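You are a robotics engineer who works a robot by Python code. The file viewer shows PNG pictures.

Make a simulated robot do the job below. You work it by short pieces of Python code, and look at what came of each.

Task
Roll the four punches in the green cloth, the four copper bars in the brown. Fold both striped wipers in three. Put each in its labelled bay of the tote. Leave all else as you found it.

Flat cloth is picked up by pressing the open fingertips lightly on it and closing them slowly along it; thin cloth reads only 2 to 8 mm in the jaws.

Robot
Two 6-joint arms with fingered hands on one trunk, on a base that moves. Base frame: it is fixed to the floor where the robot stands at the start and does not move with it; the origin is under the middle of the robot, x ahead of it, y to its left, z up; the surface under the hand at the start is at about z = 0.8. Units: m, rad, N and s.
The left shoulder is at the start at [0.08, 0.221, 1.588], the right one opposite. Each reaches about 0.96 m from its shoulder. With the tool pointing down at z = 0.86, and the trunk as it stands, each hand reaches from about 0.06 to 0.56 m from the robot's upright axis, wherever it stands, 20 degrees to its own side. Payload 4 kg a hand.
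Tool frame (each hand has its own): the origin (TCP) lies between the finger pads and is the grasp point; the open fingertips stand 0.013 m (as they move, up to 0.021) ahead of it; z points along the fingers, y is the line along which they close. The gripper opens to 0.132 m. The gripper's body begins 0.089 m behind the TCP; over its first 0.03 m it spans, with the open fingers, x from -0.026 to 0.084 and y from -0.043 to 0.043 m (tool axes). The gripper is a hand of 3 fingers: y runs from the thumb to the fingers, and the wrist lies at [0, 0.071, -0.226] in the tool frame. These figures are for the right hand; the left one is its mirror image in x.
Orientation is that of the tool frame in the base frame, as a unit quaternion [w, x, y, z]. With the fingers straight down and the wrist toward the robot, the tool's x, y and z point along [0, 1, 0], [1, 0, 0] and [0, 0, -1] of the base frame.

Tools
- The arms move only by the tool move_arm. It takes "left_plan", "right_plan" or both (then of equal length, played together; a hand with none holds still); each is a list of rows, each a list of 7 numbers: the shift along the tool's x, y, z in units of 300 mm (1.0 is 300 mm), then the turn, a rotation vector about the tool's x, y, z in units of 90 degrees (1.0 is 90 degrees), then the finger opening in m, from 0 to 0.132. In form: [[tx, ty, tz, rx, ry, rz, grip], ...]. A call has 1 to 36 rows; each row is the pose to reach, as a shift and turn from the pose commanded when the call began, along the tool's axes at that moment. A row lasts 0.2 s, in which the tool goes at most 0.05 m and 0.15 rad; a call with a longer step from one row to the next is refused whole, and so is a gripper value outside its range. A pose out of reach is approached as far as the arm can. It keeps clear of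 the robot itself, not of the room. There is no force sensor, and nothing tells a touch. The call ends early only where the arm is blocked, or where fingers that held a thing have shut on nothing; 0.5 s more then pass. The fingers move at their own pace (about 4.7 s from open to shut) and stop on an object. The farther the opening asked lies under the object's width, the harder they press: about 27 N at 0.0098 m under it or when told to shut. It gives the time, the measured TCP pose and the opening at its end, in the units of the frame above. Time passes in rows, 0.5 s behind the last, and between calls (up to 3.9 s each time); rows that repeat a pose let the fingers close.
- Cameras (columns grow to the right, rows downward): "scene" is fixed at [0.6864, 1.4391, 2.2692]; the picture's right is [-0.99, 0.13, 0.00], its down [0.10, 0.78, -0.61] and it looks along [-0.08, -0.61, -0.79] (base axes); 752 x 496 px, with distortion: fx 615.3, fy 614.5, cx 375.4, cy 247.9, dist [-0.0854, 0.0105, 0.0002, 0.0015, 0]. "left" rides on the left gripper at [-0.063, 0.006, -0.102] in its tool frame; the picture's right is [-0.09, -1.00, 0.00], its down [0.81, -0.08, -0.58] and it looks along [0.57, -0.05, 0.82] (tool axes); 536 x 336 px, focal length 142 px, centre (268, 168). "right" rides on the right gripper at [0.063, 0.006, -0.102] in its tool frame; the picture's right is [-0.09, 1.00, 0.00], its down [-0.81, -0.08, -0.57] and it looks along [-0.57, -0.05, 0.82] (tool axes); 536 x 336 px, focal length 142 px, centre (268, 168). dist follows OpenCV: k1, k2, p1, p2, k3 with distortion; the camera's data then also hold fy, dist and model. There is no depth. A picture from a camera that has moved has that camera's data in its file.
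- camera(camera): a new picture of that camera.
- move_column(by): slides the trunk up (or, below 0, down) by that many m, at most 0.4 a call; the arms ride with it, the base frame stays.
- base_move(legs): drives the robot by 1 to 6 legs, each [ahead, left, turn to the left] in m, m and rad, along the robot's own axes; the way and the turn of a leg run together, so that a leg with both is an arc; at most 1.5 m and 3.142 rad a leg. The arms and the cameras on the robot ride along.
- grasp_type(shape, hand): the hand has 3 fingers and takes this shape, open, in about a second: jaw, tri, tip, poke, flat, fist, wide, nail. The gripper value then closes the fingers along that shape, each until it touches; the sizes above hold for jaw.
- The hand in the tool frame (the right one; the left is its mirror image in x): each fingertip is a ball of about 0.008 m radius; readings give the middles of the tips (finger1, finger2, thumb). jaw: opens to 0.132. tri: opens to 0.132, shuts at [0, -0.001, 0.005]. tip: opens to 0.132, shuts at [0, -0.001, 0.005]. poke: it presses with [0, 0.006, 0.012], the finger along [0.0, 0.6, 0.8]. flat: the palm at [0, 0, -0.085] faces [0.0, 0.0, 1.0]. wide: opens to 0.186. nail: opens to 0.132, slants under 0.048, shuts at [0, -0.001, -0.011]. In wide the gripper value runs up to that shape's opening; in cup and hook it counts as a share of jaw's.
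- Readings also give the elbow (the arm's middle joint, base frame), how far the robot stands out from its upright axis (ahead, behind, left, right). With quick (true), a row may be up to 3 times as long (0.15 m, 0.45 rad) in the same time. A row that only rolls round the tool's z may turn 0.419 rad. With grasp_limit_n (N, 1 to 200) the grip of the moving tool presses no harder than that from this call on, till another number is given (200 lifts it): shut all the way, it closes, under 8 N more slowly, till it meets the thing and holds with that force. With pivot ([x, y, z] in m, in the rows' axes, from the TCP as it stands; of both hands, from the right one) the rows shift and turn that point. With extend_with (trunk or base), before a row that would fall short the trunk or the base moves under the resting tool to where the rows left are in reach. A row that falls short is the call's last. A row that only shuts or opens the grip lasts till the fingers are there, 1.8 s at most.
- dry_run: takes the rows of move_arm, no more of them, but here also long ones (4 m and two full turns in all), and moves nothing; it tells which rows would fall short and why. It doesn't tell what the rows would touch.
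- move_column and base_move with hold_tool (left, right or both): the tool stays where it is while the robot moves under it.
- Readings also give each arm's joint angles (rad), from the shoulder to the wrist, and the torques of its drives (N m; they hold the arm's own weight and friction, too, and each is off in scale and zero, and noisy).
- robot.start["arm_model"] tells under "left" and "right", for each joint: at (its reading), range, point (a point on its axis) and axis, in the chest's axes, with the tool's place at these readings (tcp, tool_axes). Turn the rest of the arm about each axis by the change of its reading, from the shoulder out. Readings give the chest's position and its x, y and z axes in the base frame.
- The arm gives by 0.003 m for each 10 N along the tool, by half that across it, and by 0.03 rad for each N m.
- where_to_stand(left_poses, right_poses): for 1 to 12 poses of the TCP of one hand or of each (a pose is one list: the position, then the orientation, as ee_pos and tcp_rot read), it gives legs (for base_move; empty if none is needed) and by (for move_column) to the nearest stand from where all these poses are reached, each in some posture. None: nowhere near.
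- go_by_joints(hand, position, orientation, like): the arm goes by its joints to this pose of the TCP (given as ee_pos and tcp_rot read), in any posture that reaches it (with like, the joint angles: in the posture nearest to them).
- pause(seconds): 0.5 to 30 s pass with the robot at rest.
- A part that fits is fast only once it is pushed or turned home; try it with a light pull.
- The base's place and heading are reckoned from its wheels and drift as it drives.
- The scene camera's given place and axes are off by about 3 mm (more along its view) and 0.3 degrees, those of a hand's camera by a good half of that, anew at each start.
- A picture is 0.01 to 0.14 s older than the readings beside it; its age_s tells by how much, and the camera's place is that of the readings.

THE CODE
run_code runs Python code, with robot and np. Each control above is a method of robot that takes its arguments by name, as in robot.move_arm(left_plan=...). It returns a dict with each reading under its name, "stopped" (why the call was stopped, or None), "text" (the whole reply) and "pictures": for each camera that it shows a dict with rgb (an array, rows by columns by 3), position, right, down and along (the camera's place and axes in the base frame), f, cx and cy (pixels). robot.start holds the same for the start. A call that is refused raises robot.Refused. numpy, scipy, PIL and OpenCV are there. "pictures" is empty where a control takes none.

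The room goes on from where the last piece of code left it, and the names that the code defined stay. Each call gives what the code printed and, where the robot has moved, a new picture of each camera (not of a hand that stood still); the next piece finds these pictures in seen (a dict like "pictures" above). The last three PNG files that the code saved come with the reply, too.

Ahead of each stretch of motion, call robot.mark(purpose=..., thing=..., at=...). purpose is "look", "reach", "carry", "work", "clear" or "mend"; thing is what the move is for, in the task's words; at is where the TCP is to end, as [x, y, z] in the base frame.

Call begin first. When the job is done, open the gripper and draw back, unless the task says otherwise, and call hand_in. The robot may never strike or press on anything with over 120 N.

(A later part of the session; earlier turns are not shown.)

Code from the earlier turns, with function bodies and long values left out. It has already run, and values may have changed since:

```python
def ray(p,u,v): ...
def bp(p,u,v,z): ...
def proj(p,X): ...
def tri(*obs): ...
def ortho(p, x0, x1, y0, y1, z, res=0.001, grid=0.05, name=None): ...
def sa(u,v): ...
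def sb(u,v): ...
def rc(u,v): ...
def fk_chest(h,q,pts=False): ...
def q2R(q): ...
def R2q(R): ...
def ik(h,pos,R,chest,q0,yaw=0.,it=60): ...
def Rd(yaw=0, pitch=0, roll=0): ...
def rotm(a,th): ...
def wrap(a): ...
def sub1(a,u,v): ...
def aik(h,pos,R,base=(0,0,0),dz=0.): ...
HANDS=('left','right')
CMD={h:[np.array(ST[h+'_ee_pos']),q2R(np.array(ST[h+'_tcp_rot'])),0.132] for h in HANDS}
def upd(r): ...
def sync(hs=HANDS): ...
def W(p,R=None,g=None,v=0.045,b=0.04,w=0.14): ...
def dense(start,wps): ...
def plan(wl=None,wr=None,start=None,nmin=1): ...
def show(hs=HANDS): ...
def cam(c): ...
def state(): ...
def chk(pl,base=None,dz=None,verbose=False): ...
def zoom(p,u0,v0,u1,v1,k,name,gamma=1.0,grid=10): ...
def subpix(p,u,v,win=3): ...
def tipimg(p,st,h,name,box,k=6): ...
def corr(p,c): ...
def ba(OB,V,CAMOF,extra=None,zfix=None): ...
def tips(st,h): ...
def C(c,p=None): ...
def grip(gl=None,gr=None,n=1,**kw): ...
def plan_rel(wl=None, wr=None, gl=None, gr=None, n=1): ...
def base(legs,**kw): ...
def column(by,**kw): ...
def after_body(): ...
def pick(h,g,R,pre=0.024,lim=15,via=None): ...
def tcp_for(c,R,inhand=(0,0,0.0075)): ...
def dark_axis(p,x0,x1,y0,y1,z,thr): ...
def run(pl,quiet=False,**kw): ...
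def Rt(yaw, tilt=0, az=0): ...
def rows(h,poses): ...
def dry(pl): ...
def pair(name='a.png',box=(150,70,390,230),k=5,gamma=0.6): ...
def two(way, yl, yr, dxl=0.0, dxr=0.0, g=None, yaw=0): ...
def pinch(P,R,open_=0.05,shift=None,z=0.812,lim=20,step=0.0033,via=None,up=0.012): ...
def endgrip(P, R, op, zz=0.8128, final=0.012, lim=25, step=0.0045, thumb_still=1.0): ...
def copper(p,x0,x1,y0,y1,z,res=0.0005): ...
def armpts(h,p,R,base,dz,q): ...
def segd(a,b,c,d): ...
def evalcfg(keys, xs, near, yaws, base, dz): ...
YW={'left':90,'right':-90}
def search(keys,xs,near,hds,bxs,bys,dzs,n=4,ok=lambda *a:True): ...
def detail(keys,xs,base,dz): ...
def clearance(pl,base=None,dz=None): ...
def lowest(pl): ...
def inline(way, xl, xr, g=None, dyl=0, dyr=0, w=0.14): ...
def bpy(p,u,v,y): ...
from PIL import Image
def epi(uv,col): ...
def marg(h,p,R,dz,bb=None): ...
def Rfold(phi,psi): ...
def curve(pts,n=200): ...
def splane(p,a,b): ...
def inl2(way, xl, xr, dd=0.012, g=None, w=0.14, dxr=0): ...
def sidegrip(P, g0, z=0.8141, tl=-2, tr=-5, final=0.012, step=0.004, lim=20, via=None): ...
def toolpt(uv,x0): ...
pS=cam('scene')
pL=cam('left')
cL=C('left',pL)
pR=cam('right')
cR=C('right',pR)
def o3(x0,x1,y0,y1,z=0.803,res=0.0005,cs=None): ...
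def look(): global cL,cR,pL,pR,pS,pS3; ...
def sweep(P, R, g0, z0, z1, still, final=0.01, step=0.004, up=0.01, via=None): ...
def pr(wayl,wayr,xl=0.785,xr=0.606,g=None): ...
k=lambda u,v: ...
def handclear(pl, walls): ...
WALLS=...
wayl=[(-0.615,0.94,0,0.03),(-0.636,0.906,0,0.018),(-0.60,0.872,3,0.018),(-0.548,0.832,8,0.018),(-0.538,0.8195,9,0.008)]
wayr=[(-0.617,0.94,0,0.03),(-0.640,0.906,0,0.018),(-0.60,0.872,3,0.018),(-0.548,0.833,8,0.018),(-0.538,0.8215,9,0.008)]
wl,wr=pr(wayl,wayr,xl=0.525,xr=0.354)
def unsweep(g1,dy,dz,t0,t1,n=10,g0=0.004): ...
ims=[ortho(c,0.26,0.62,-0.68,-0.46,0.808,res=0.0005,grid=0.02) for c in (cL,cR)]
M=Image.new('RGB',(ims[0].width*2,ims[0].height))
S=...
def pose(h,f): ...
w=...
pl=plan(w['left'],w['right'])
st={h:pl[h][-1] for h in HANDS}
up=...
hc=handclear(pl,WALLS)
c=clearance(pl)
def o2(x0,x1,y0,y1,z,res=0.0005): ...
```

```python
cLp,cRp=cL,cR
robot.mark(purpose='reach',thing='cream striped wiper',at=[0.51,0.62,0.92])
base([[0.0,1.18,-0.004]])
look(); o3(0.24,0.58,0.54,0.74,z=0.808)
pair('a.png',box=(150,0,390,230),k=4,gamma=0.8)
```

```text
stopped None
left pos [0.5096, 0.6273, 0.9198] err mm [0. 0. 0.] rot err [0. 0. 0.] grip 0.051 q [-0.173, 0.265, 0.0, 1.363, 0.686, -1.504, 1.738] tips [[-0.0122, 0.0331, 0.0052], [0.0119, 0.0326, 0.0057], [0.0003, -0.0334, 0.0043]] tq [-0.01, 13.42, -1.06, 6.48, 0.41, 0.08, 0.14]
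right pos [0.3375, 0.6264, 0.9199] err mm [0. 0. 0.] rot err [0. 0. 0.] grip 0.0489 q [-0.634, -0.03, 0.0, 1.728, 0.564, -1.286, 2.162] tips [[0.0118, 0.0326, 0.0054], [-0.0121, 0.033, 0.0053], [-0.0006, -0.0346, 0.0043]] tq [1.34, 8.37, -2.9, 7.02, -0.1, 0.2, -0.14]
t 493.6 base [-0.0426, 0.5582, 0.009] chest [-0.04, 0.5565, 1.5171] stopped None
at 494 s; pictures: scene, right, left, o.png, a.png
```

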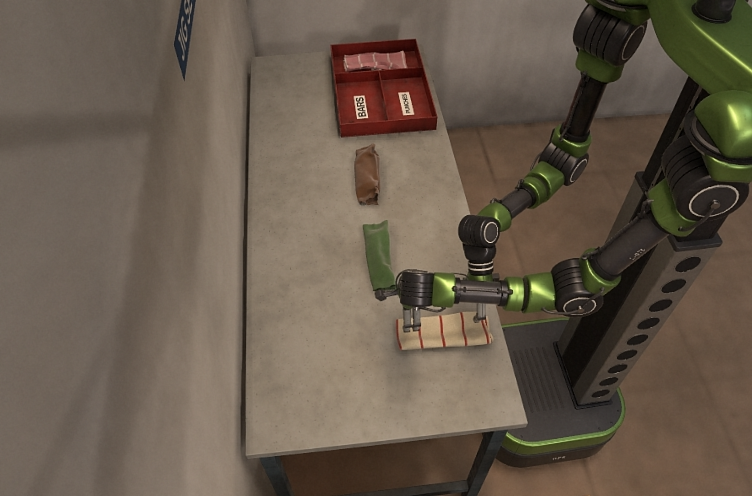

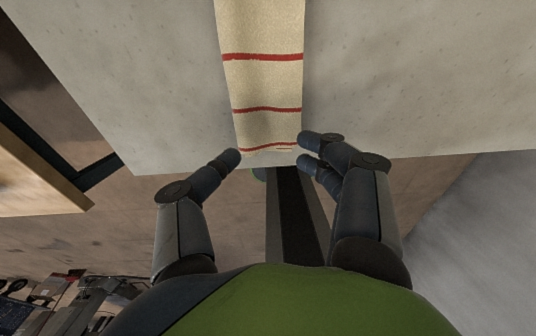

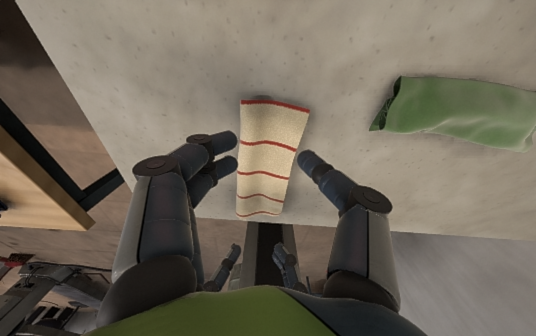

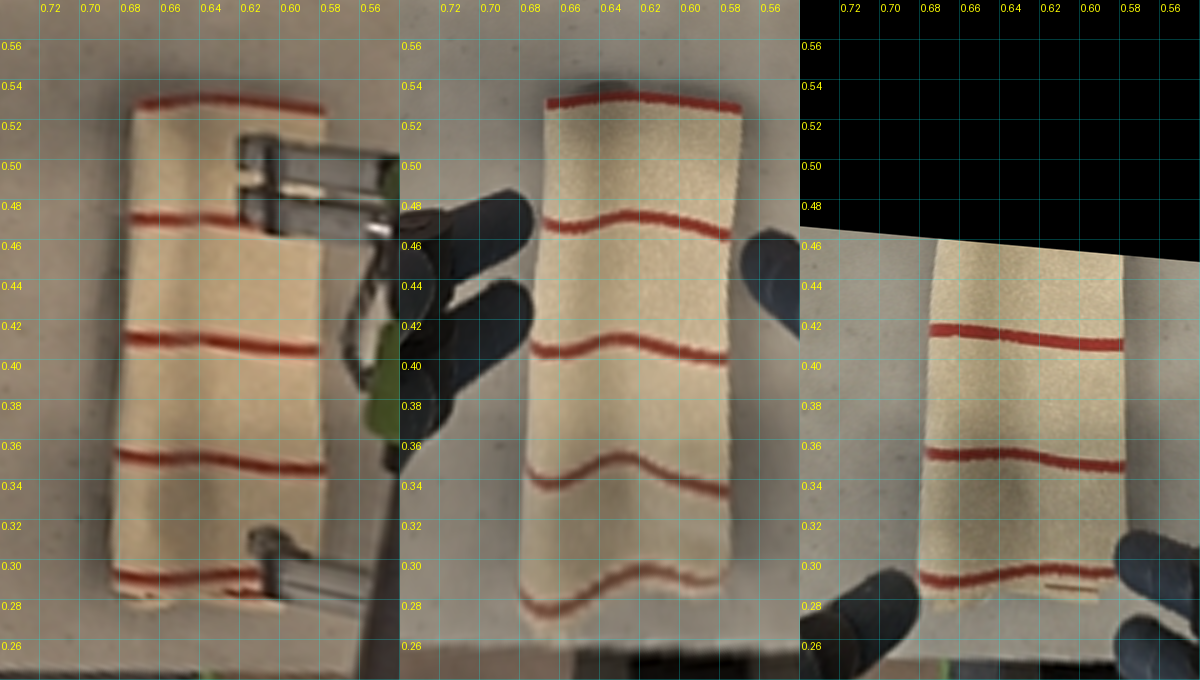

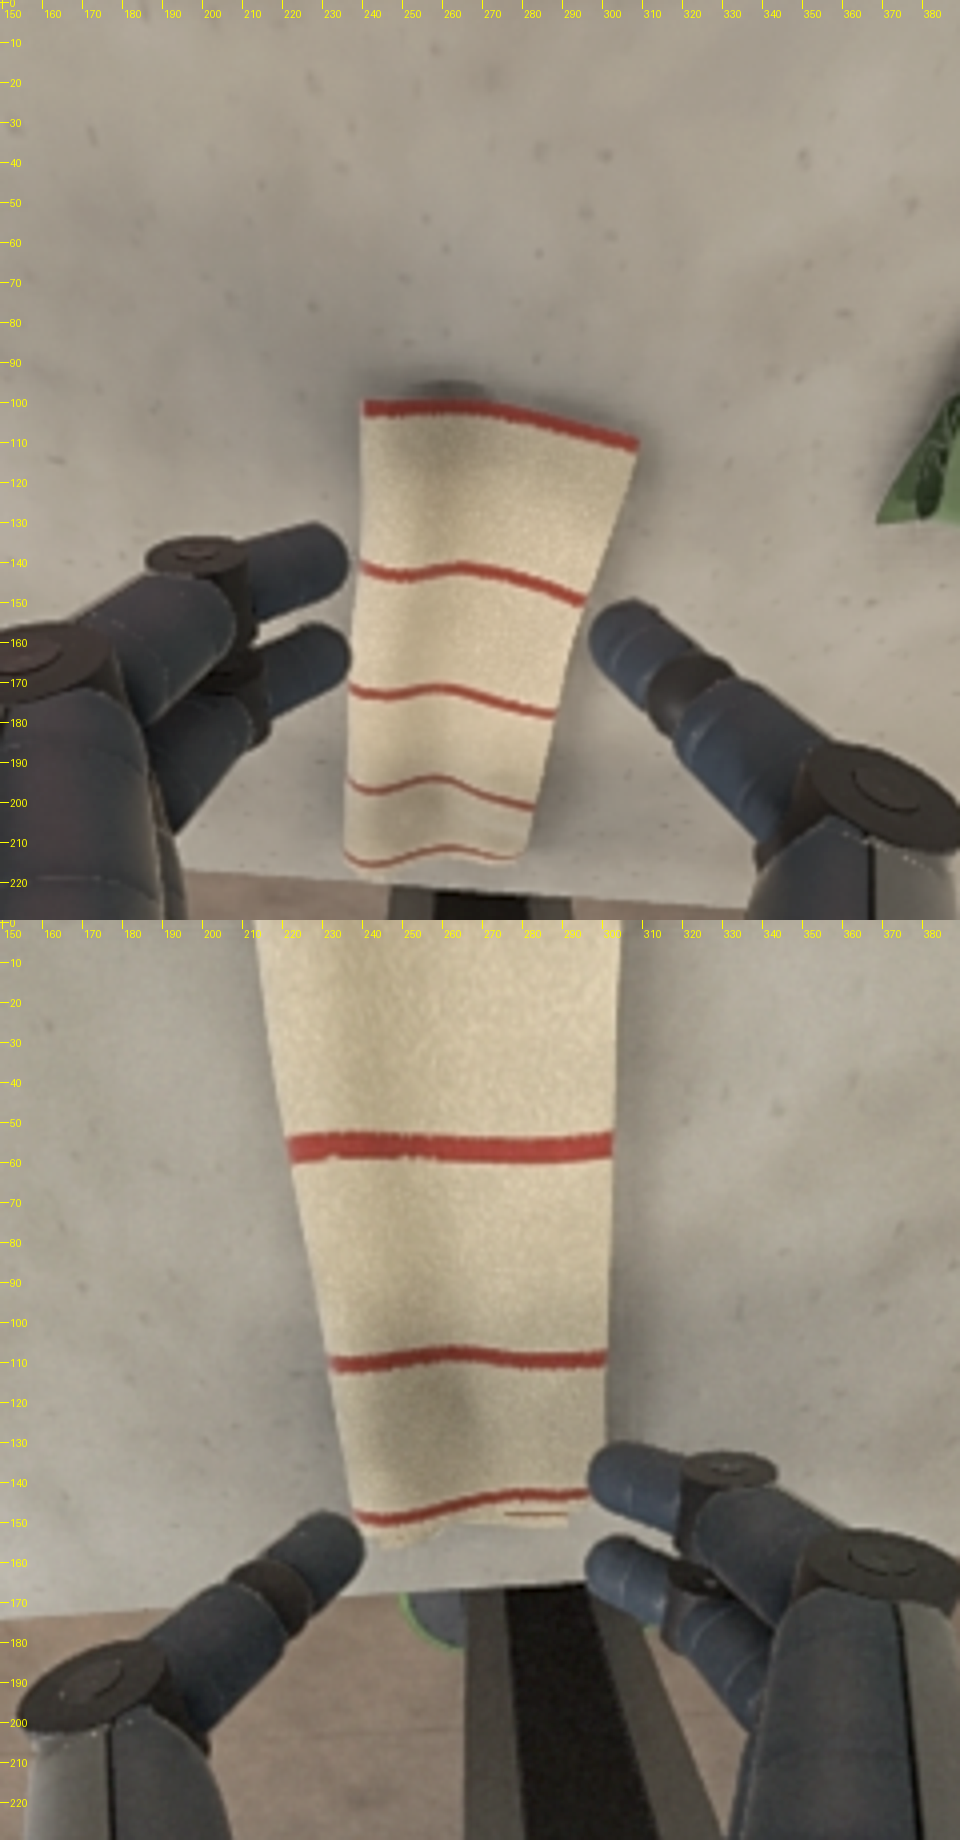

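```python
import inspect
print(WALLS)
look(); o3(0.24,0.60,0.50,0.76,0.81); pair('a.png')
Image.fromarray(pS['rgb']).resize((1504,992),Image.LANCZOS).save('s.png')
show()
```

```text
[(1, -0.4895, 0.85, 0.27, 0.61), (1, -0.6635, 0.86, 0.27, 0.61), (1, -0.188, 0.86, 0.27, 0.61), (0, 0.274, 0.86, -0.665, -0.187), (0, 0.608, 0.86, -0.665, -0.187), (0, 0.441, 0.85, -0.49, -0.187)]
left pos [0.5096, 0.6273, 0.9198] err mm [0. 0. 0.] rot err [0. 0. 0.] grip 0.051 q [-0.173, 0.265, 0.0, 1.363, 0.686, -1.504, 1.738] tips [[-0.0122, 0.0331, 0.0052], [0.0119, 0.0326, 0.0057], [0.0003, -0.0334, 0.0043]] tq [-0.01, 13.42, -1.06, 6.48, 0.41, 0.08, 0.14]
right pos [0.3375, 0.6264, 0.9199] err mm [0. 0. 0.] rot err [0. 0. 0.] grip 0.0489 q [-0.634, -0.03, 0.0, 1.728, 0.564, -1.286, 2.162] tips [[0.0118, 0.0326, 0.0054], [-0.0121, 0.033, 0.0053], [-0.0006, -0.0346, 0.0043]] tq [1.34, 8.37, -2.9, 7.02, -0.1, 0.2, -0.14]
t 493.6 base [-0.0426, 0.5582, 0.009] chest [-0.04, 0.5565, 1.5171] stopped None
at 494 s; pictures: o.png, a.png, s.png
```

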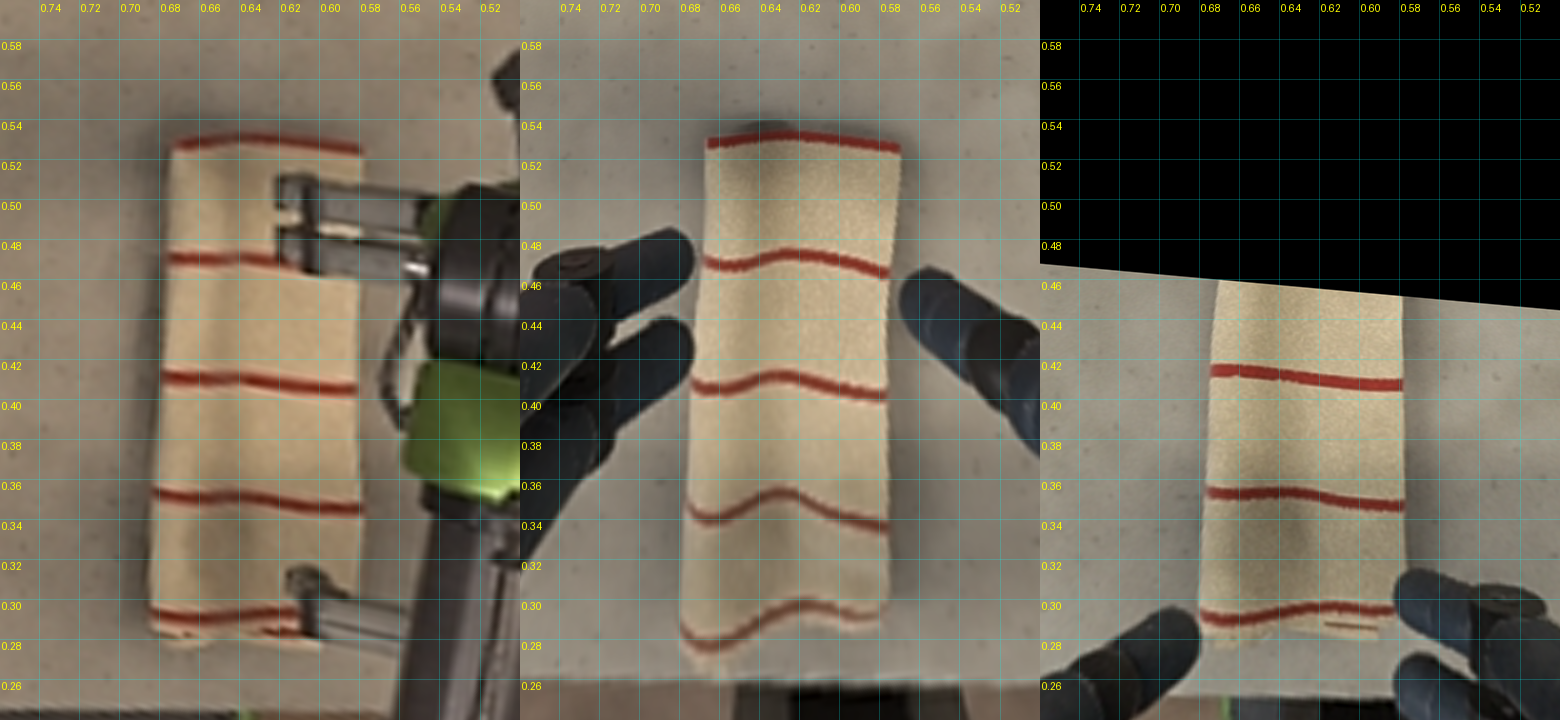

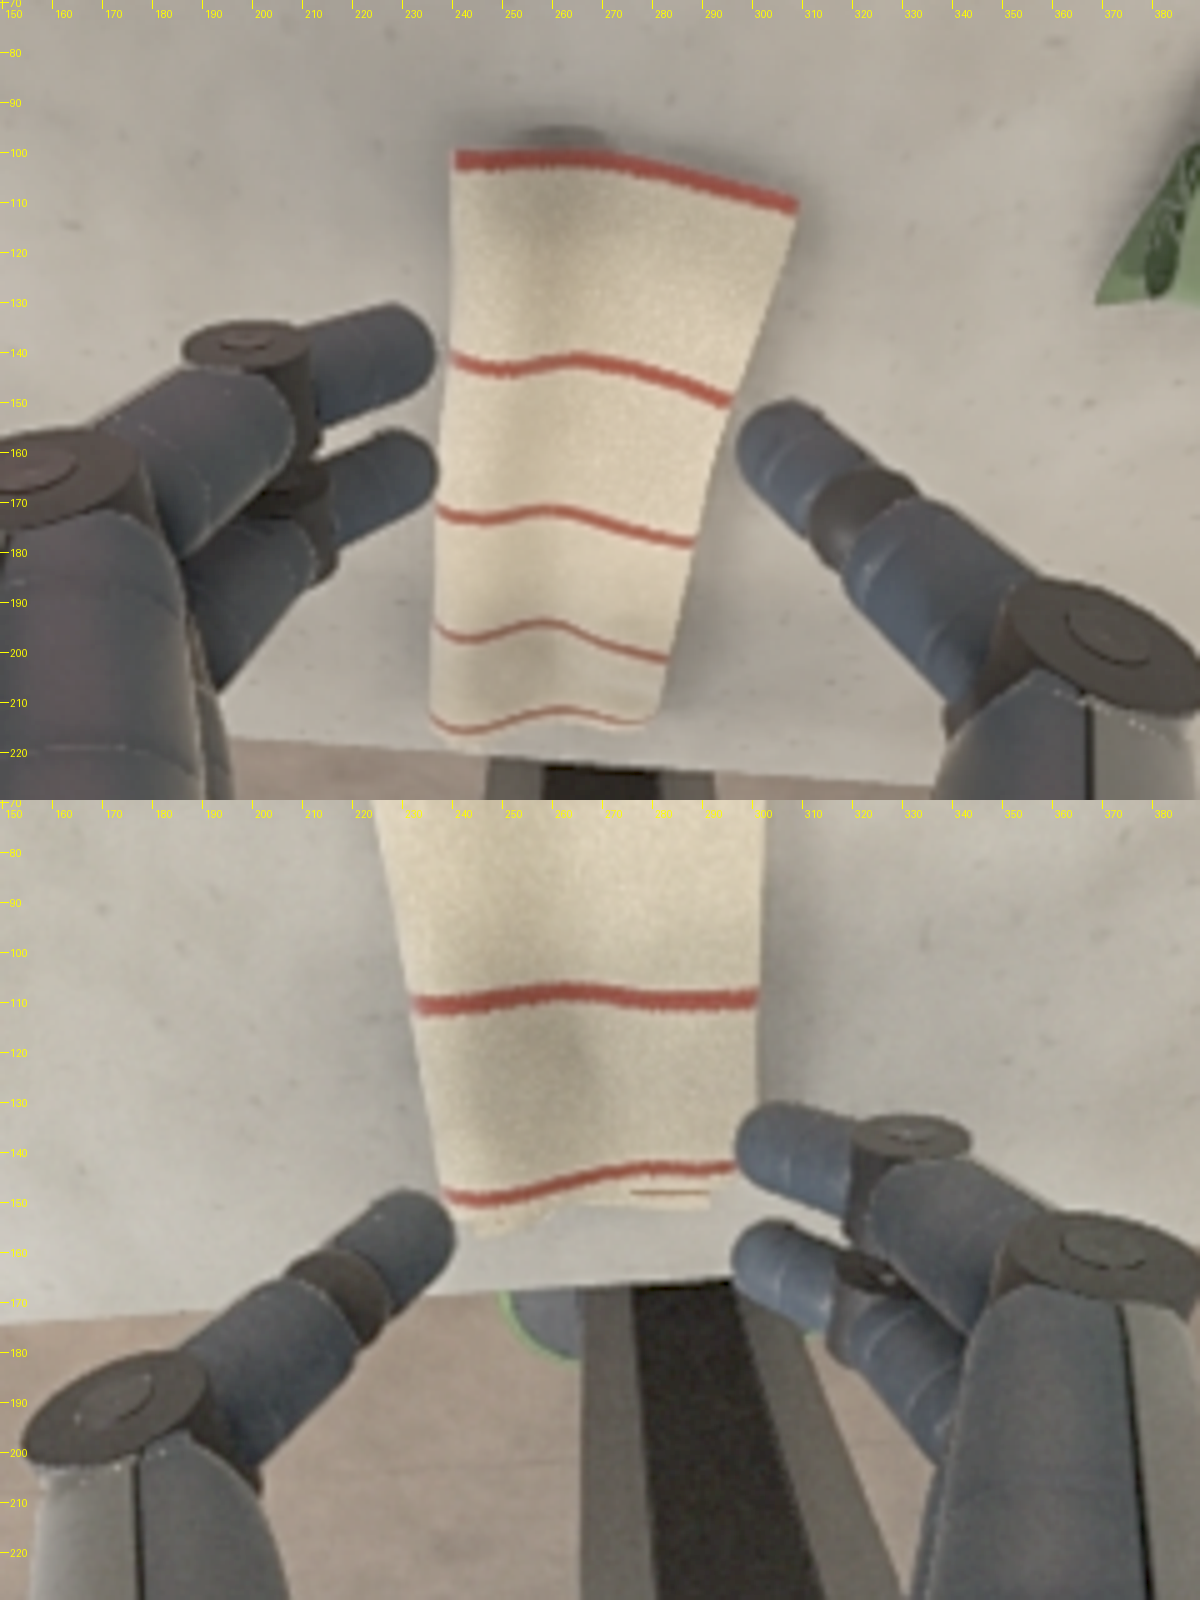

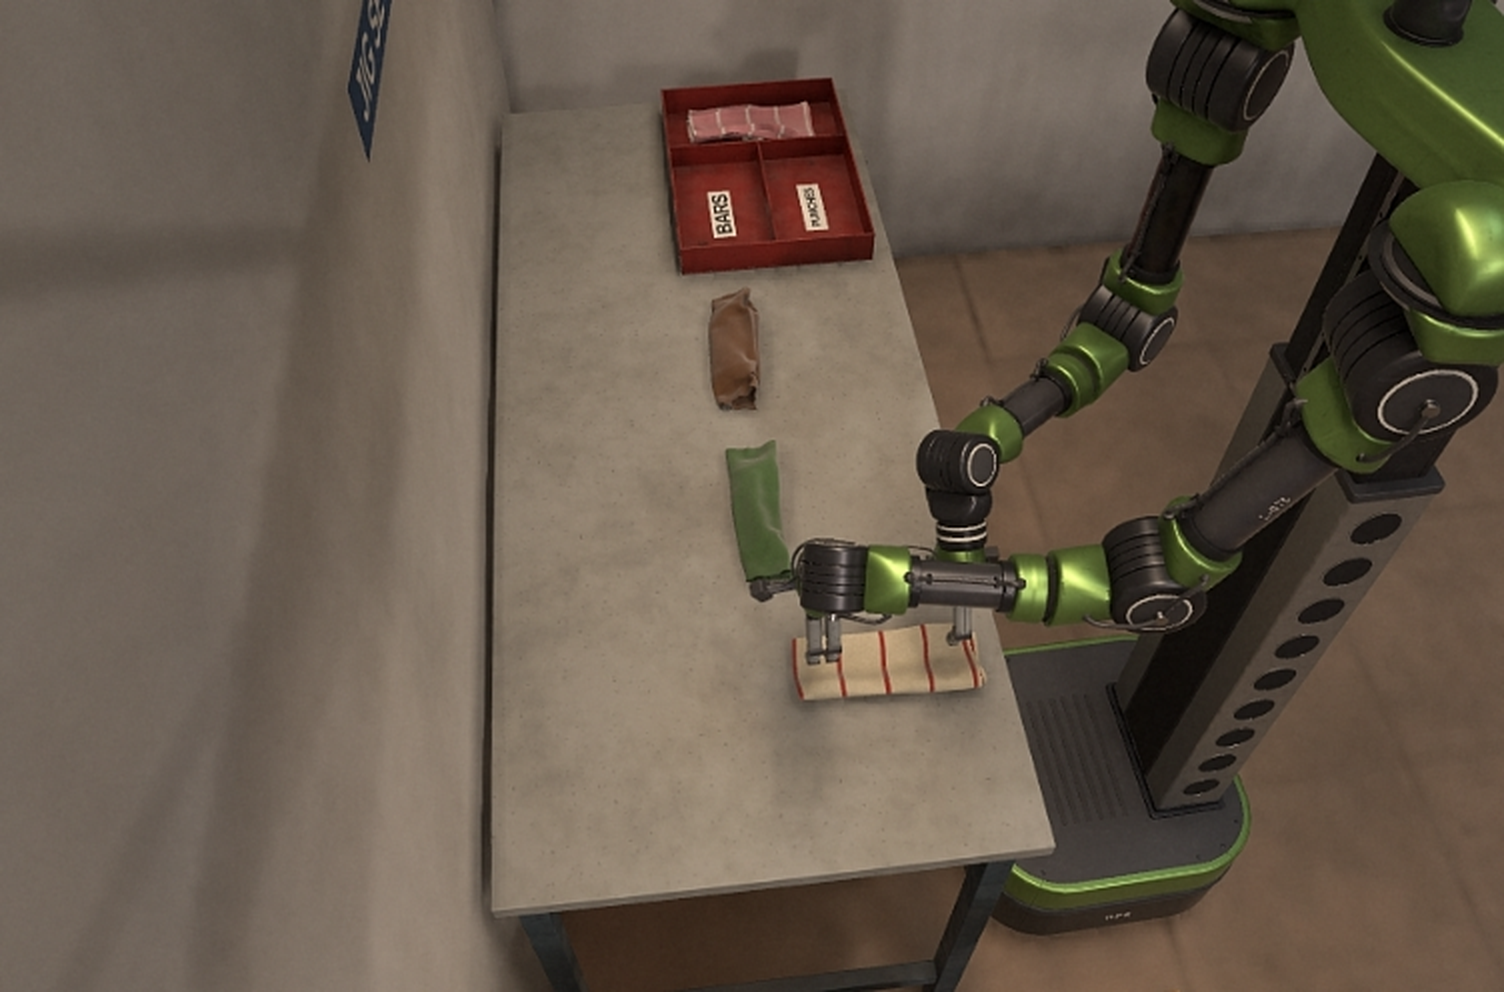

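```python
g0={'left':0.045,'right':0.045}
outer={'left':0.667+0.012,'right':0.678+0.012}
P={'left':(0.497,outer['left']-0.0085-g0['left']/2),'right':(0.322,outer['right']-0.0085-g0['right']/2)}
Rr={'left':Rt(90,-1.5,90),'right':Rt(-90,-4,90)}
pl=sweep(P,Rr,g0,{'left':0.8135,'right':0.8138},{'left':0.8125,'right':0.8135},+1,final=0.016,up=0.024)
print(P); chk(pl); c=clearance(pl); print(np.round(c,3)); print(dry(pl))
for h in HANDS:
    for i in (len(pl[h])-11,len(pl[h])-1):
        p,R,g=pl[h][i]; g=max(g,0.008)
        print(h,i,p.round(4),'fingers',(p+R@np.array([0,0.0085+g/2,0.0053])).round(4),'thumb',(p+R@np.array([0,-0.009-g/2,0.0043])).round(4))
```

```text
{'left': (0.497, 0.6480000000000001), 'right': (0.322, 0.6590000000000001)}
left N 18 min margin 0.54 at 0 max joint step 0.07 end q [-0.1   0.29  0.    0.99  0.75 -1.3   1.44]
right N 18 min margin 0.76 at 0 max joint step 0.08 end q [-0.77  0.08  0.    1.3   0.53 -0.97  2.14]
arm-arm clearance min 0.038 at 0
[0.038 0.038 0.039 0.039 0.039 0.039 0.039 0.039 0.039 0.039 0.039 0.039 0.039 0.039 0.039 0.039 0.039 0.039]
dry 18 ['every row is in reach']
True
left 7 [0.497  0.648  0.8135] fingers [0.497  0.6789 0.8074] thumb [0.497  0.6164 0.81  ]
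left 17 [0.497  0.6625 0.8125] fingers [0.497  0.6749 0.8069] thumb [0.497  0.6494 0.8085]
right 7 [0.322  0.659  0.8138] fingers [0.322  0.6277 0.8107] thumb [0.322  0.6901 0.8073]
right 17 [0.322  0.6735 0.8135] fingers [0.322  0.6607 0.8091] thumb [0.322  0.6862 0.8083]
at 494 s; pictures: scene
```

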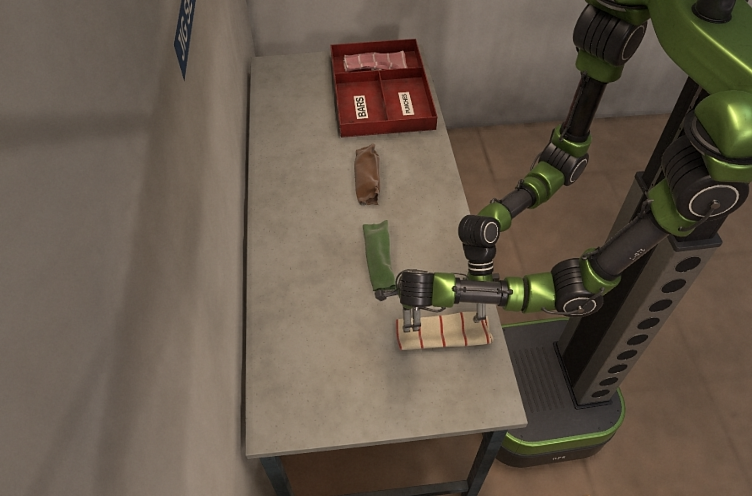

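```python
robot.mark(purpose='reach',thing='cream striped wiper (folded in three)',at=[0.497,0.6625,0.8125])
n0=len(pl['left'])-9
print([ (round(q[0][2],4),round(q[2],4)) for q in pl['left']])
run({h:pl[h][:n0] for h in HANDS},grasp_limit_n=20)
pair('a.png')
```

```text
[(np.float64(0.905), 0.0491), (np.float64(0.8824), 0.0477), (np.float64(0.8597), 0.0463), (np.float64(0.8411), 0.0452), (np.float64(0.8333), 0.045), (np.float64(0.8267), 0.045), (np.float64(0.82), 0.045), (np.float64(0.8135), 0.045), (np.float64(0.8135), 0.045), (np.float64(0.8134), 0.0414), (np.float64(0.8132), 0.0377), (np.float64(0.8131), 0.0341), (np.float64(0.813), 0.0305), (np.float64(0.8129), 0.0269), (np.float64(0.8128), 0.0232), (np.float64(0.8126), 0.0196), (np.float64(0.8125), 0.016), (np.float64(0.8125), 0.0)]
rows 9
left pos [0.4974, 0.6467, 0.8155] err mm [ 0.4 -1.3  2. ] rot err [ 0.2 -0.1  0.1] grip 0.0456 q [-0.12, 0.291, 0.0, 1.005, 0.752, -1.29, 1.47] tips [[-0.0113, 0.0305, 0.0052], [0.0123, 0.0312, 0.005], [0.0002, -0.0323, 0.0034]] tq [0.73, 11.58, -0.76, 4.53, 0.02, 0.07, 0.0]
right pos [0.3226, 0.6587, 0.816] err mm [ 0.6 -0.3  2.2] rot err [ 0.4 -0.1  0. ] grip 0.0447 q [-0.754, 0.059, 0.0, 1.328, 0.539, -0.99, 2.121] tips [[0.0114, 0.0308, 0.0051], [-0.0123, 0.0307, 0.006], [0.0007, -0.0302, 0.0036]] tq [2.17, 8.36, -2.99, 4.85, -0.48, 0.04, -0.26]
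t 496.0 base [-0.0426, 0.5579, 0.009] chest [-0.0413, 0.554, 1.5172] stopped None
at 496 s; pictures: scene, right, left, a.png
```

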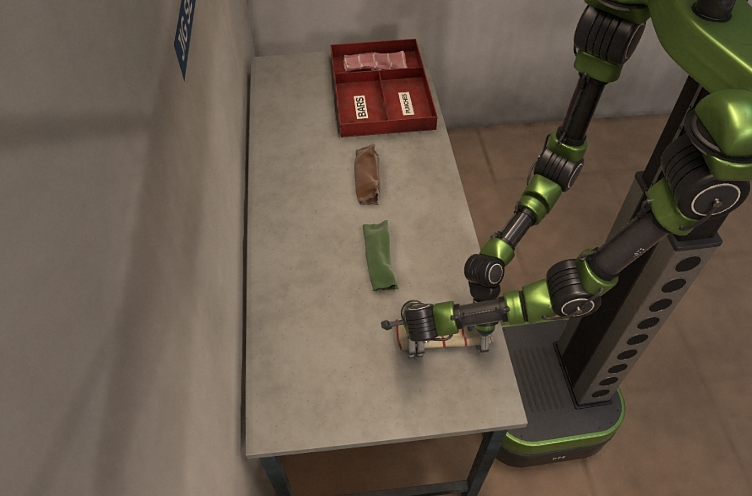

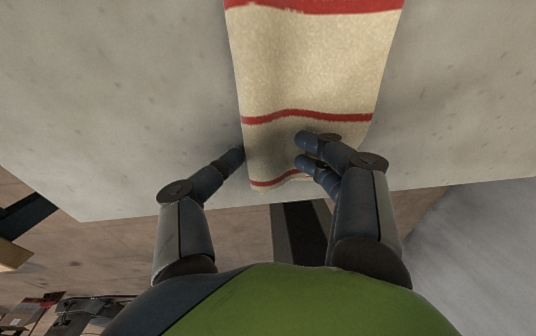

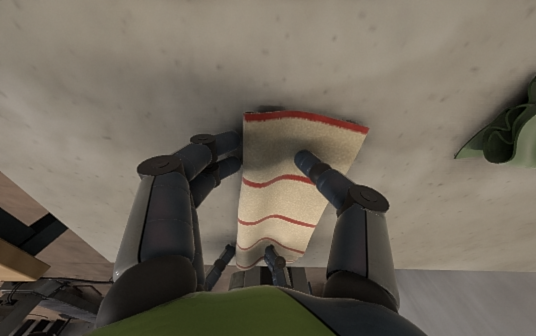

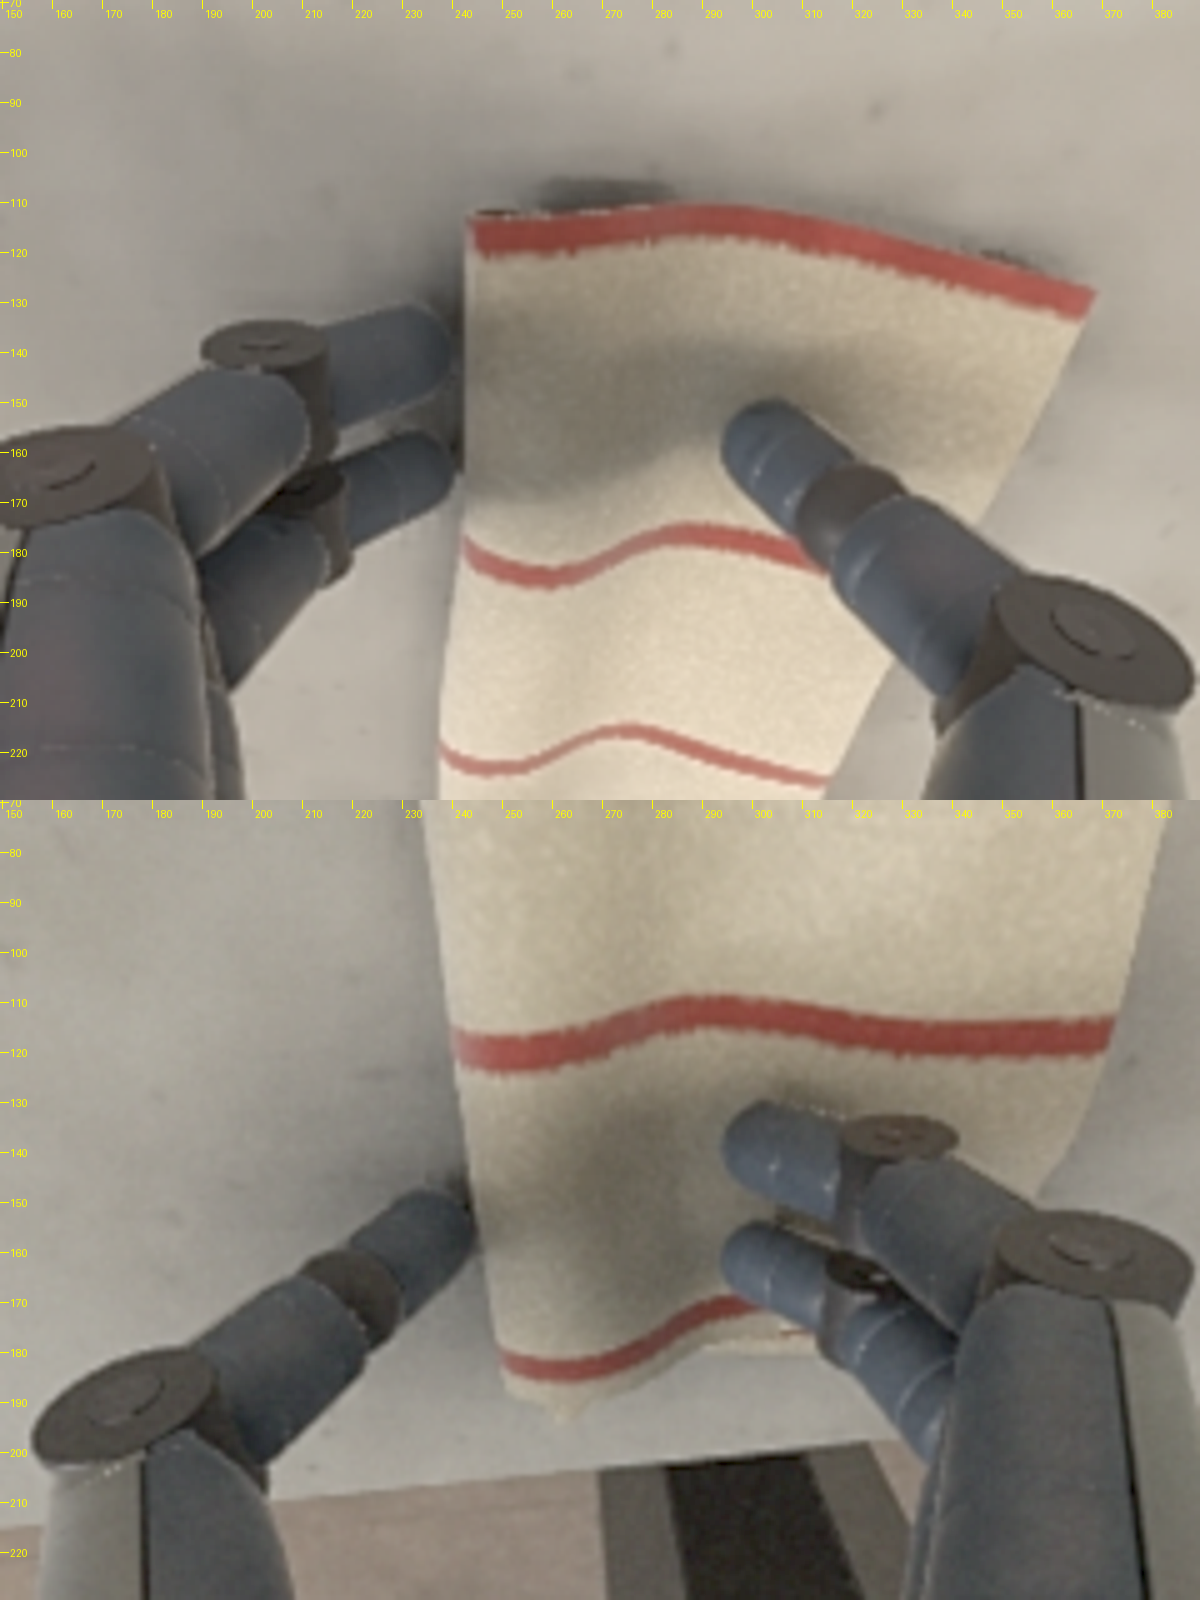

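```python
run({h:pl[h][n0:] for h in HANDS},grasp_limit_n=20)
pair('a.png')
```

```text
rows 9
left pos [0.498, 0.6613, 0.8135] err mm [ 1.  -1.2  1. ] rot err [ 0.2 -0.1  0.1] grip 0.0141 q [-0.089, 0.29, 0.0, 1.005, 0.749, -1.306, 1.445] tips [[-0.0126, 0.01, 0.0029], [0.0125, 0.0092, 0.0025], [0.0001, -0.0079, -0.0007]] tq [0.65, 11.77, -0.61, 5.26, 0.07, 0.15, 0.08]
right pos [0.3224, 0.6723, 0.8142] err mm [ 0.4 -1.2  0.7] rot err [ 0.1 -0.  -0. ] grip 0.0123 q [-0.782, 0.089, 0.0, 1.29, 0.525, -0.97, 2.147] tips [[0.0114, 0.009, 0.0036], [-0.0122, 0.0093, 0.0035], [0.0006, -0.008, 0.0008]] tq [1.32, 9.07, -2.97, 5.73, -0.14, -0.13, -0.06]
t 498.8 base [-0.0426, 0.5579, 0.009] chest [-0.0404, 0.5543, 1.5172] stopped None
at 499 s; pictures: scene, right, left, a.png
```

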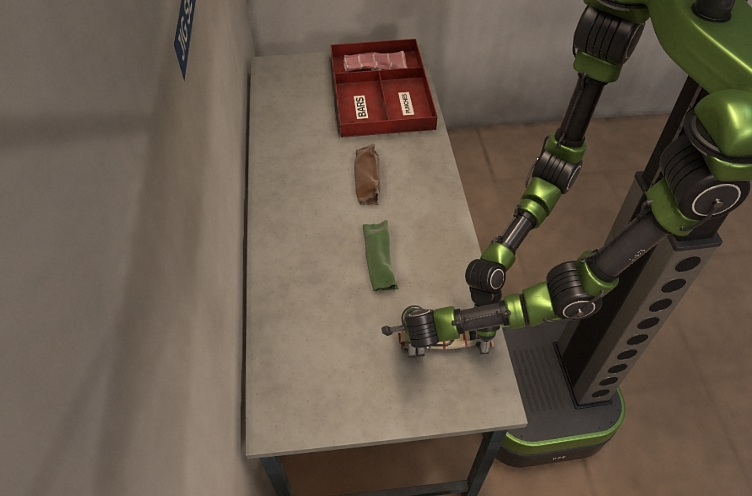

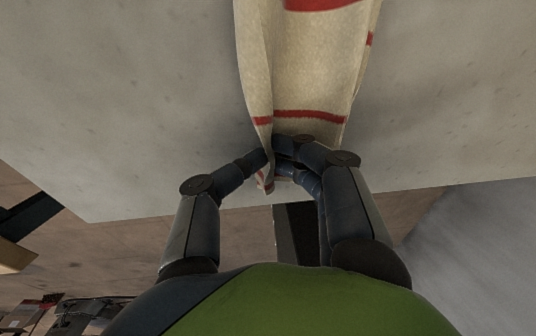

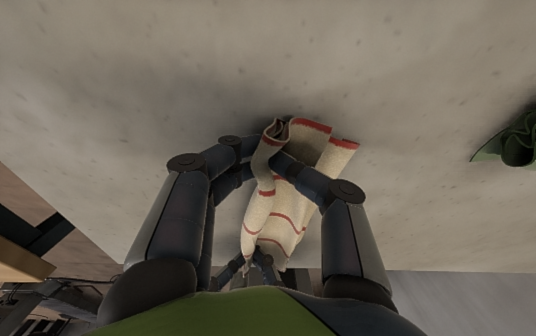

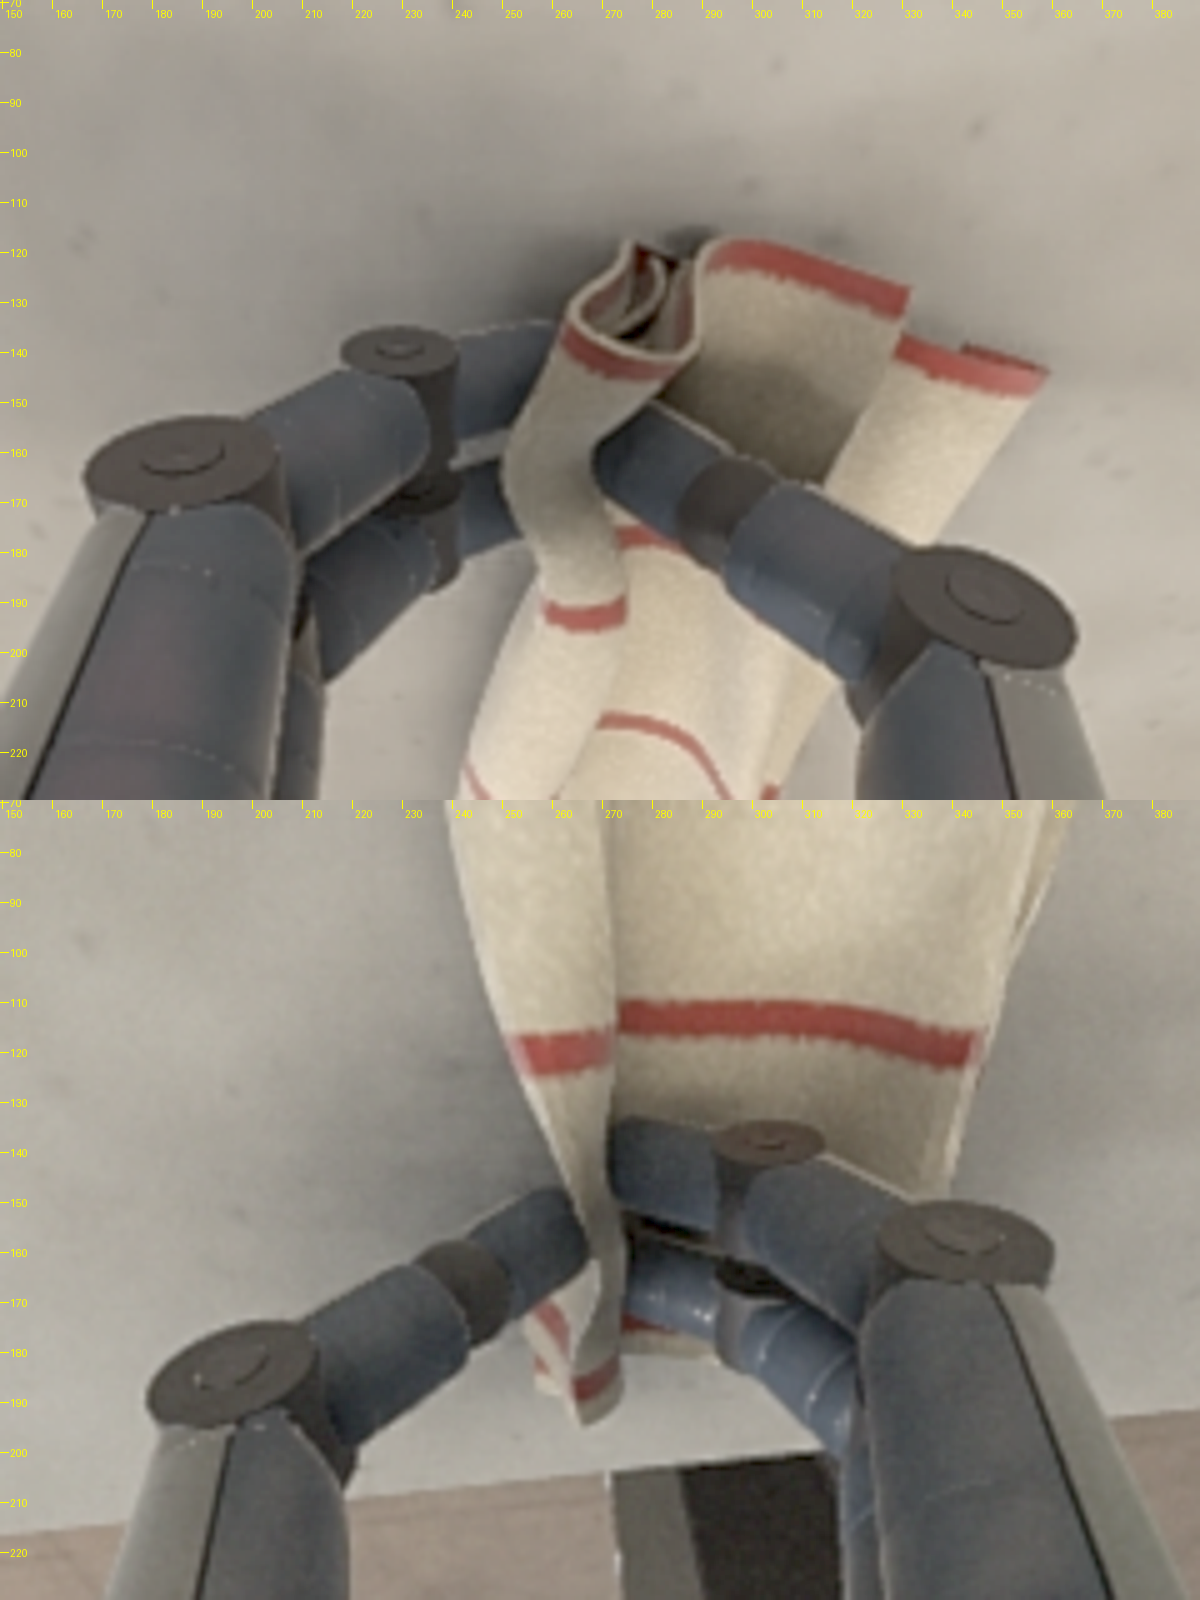

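```python
look()
a=zoom(pL,230,100,370,290,6,None,0.6); b_=zoom(pR,220,0,400,200,5,None,0.6)
M=Image.new('RGB',(a.width+b_.width,max(a.height,b_.height))); M.paste(a,(0,0)); M.paste(b_,(a.width,0)); M.save('a.png')
o3(0.24,0.60,0.50,0.76,0.806)
zoom(pS,380,300,520,380,8,'s.png',0.7)
```

```text
at 499 s; pictures: a.png, o.png, s.png
```

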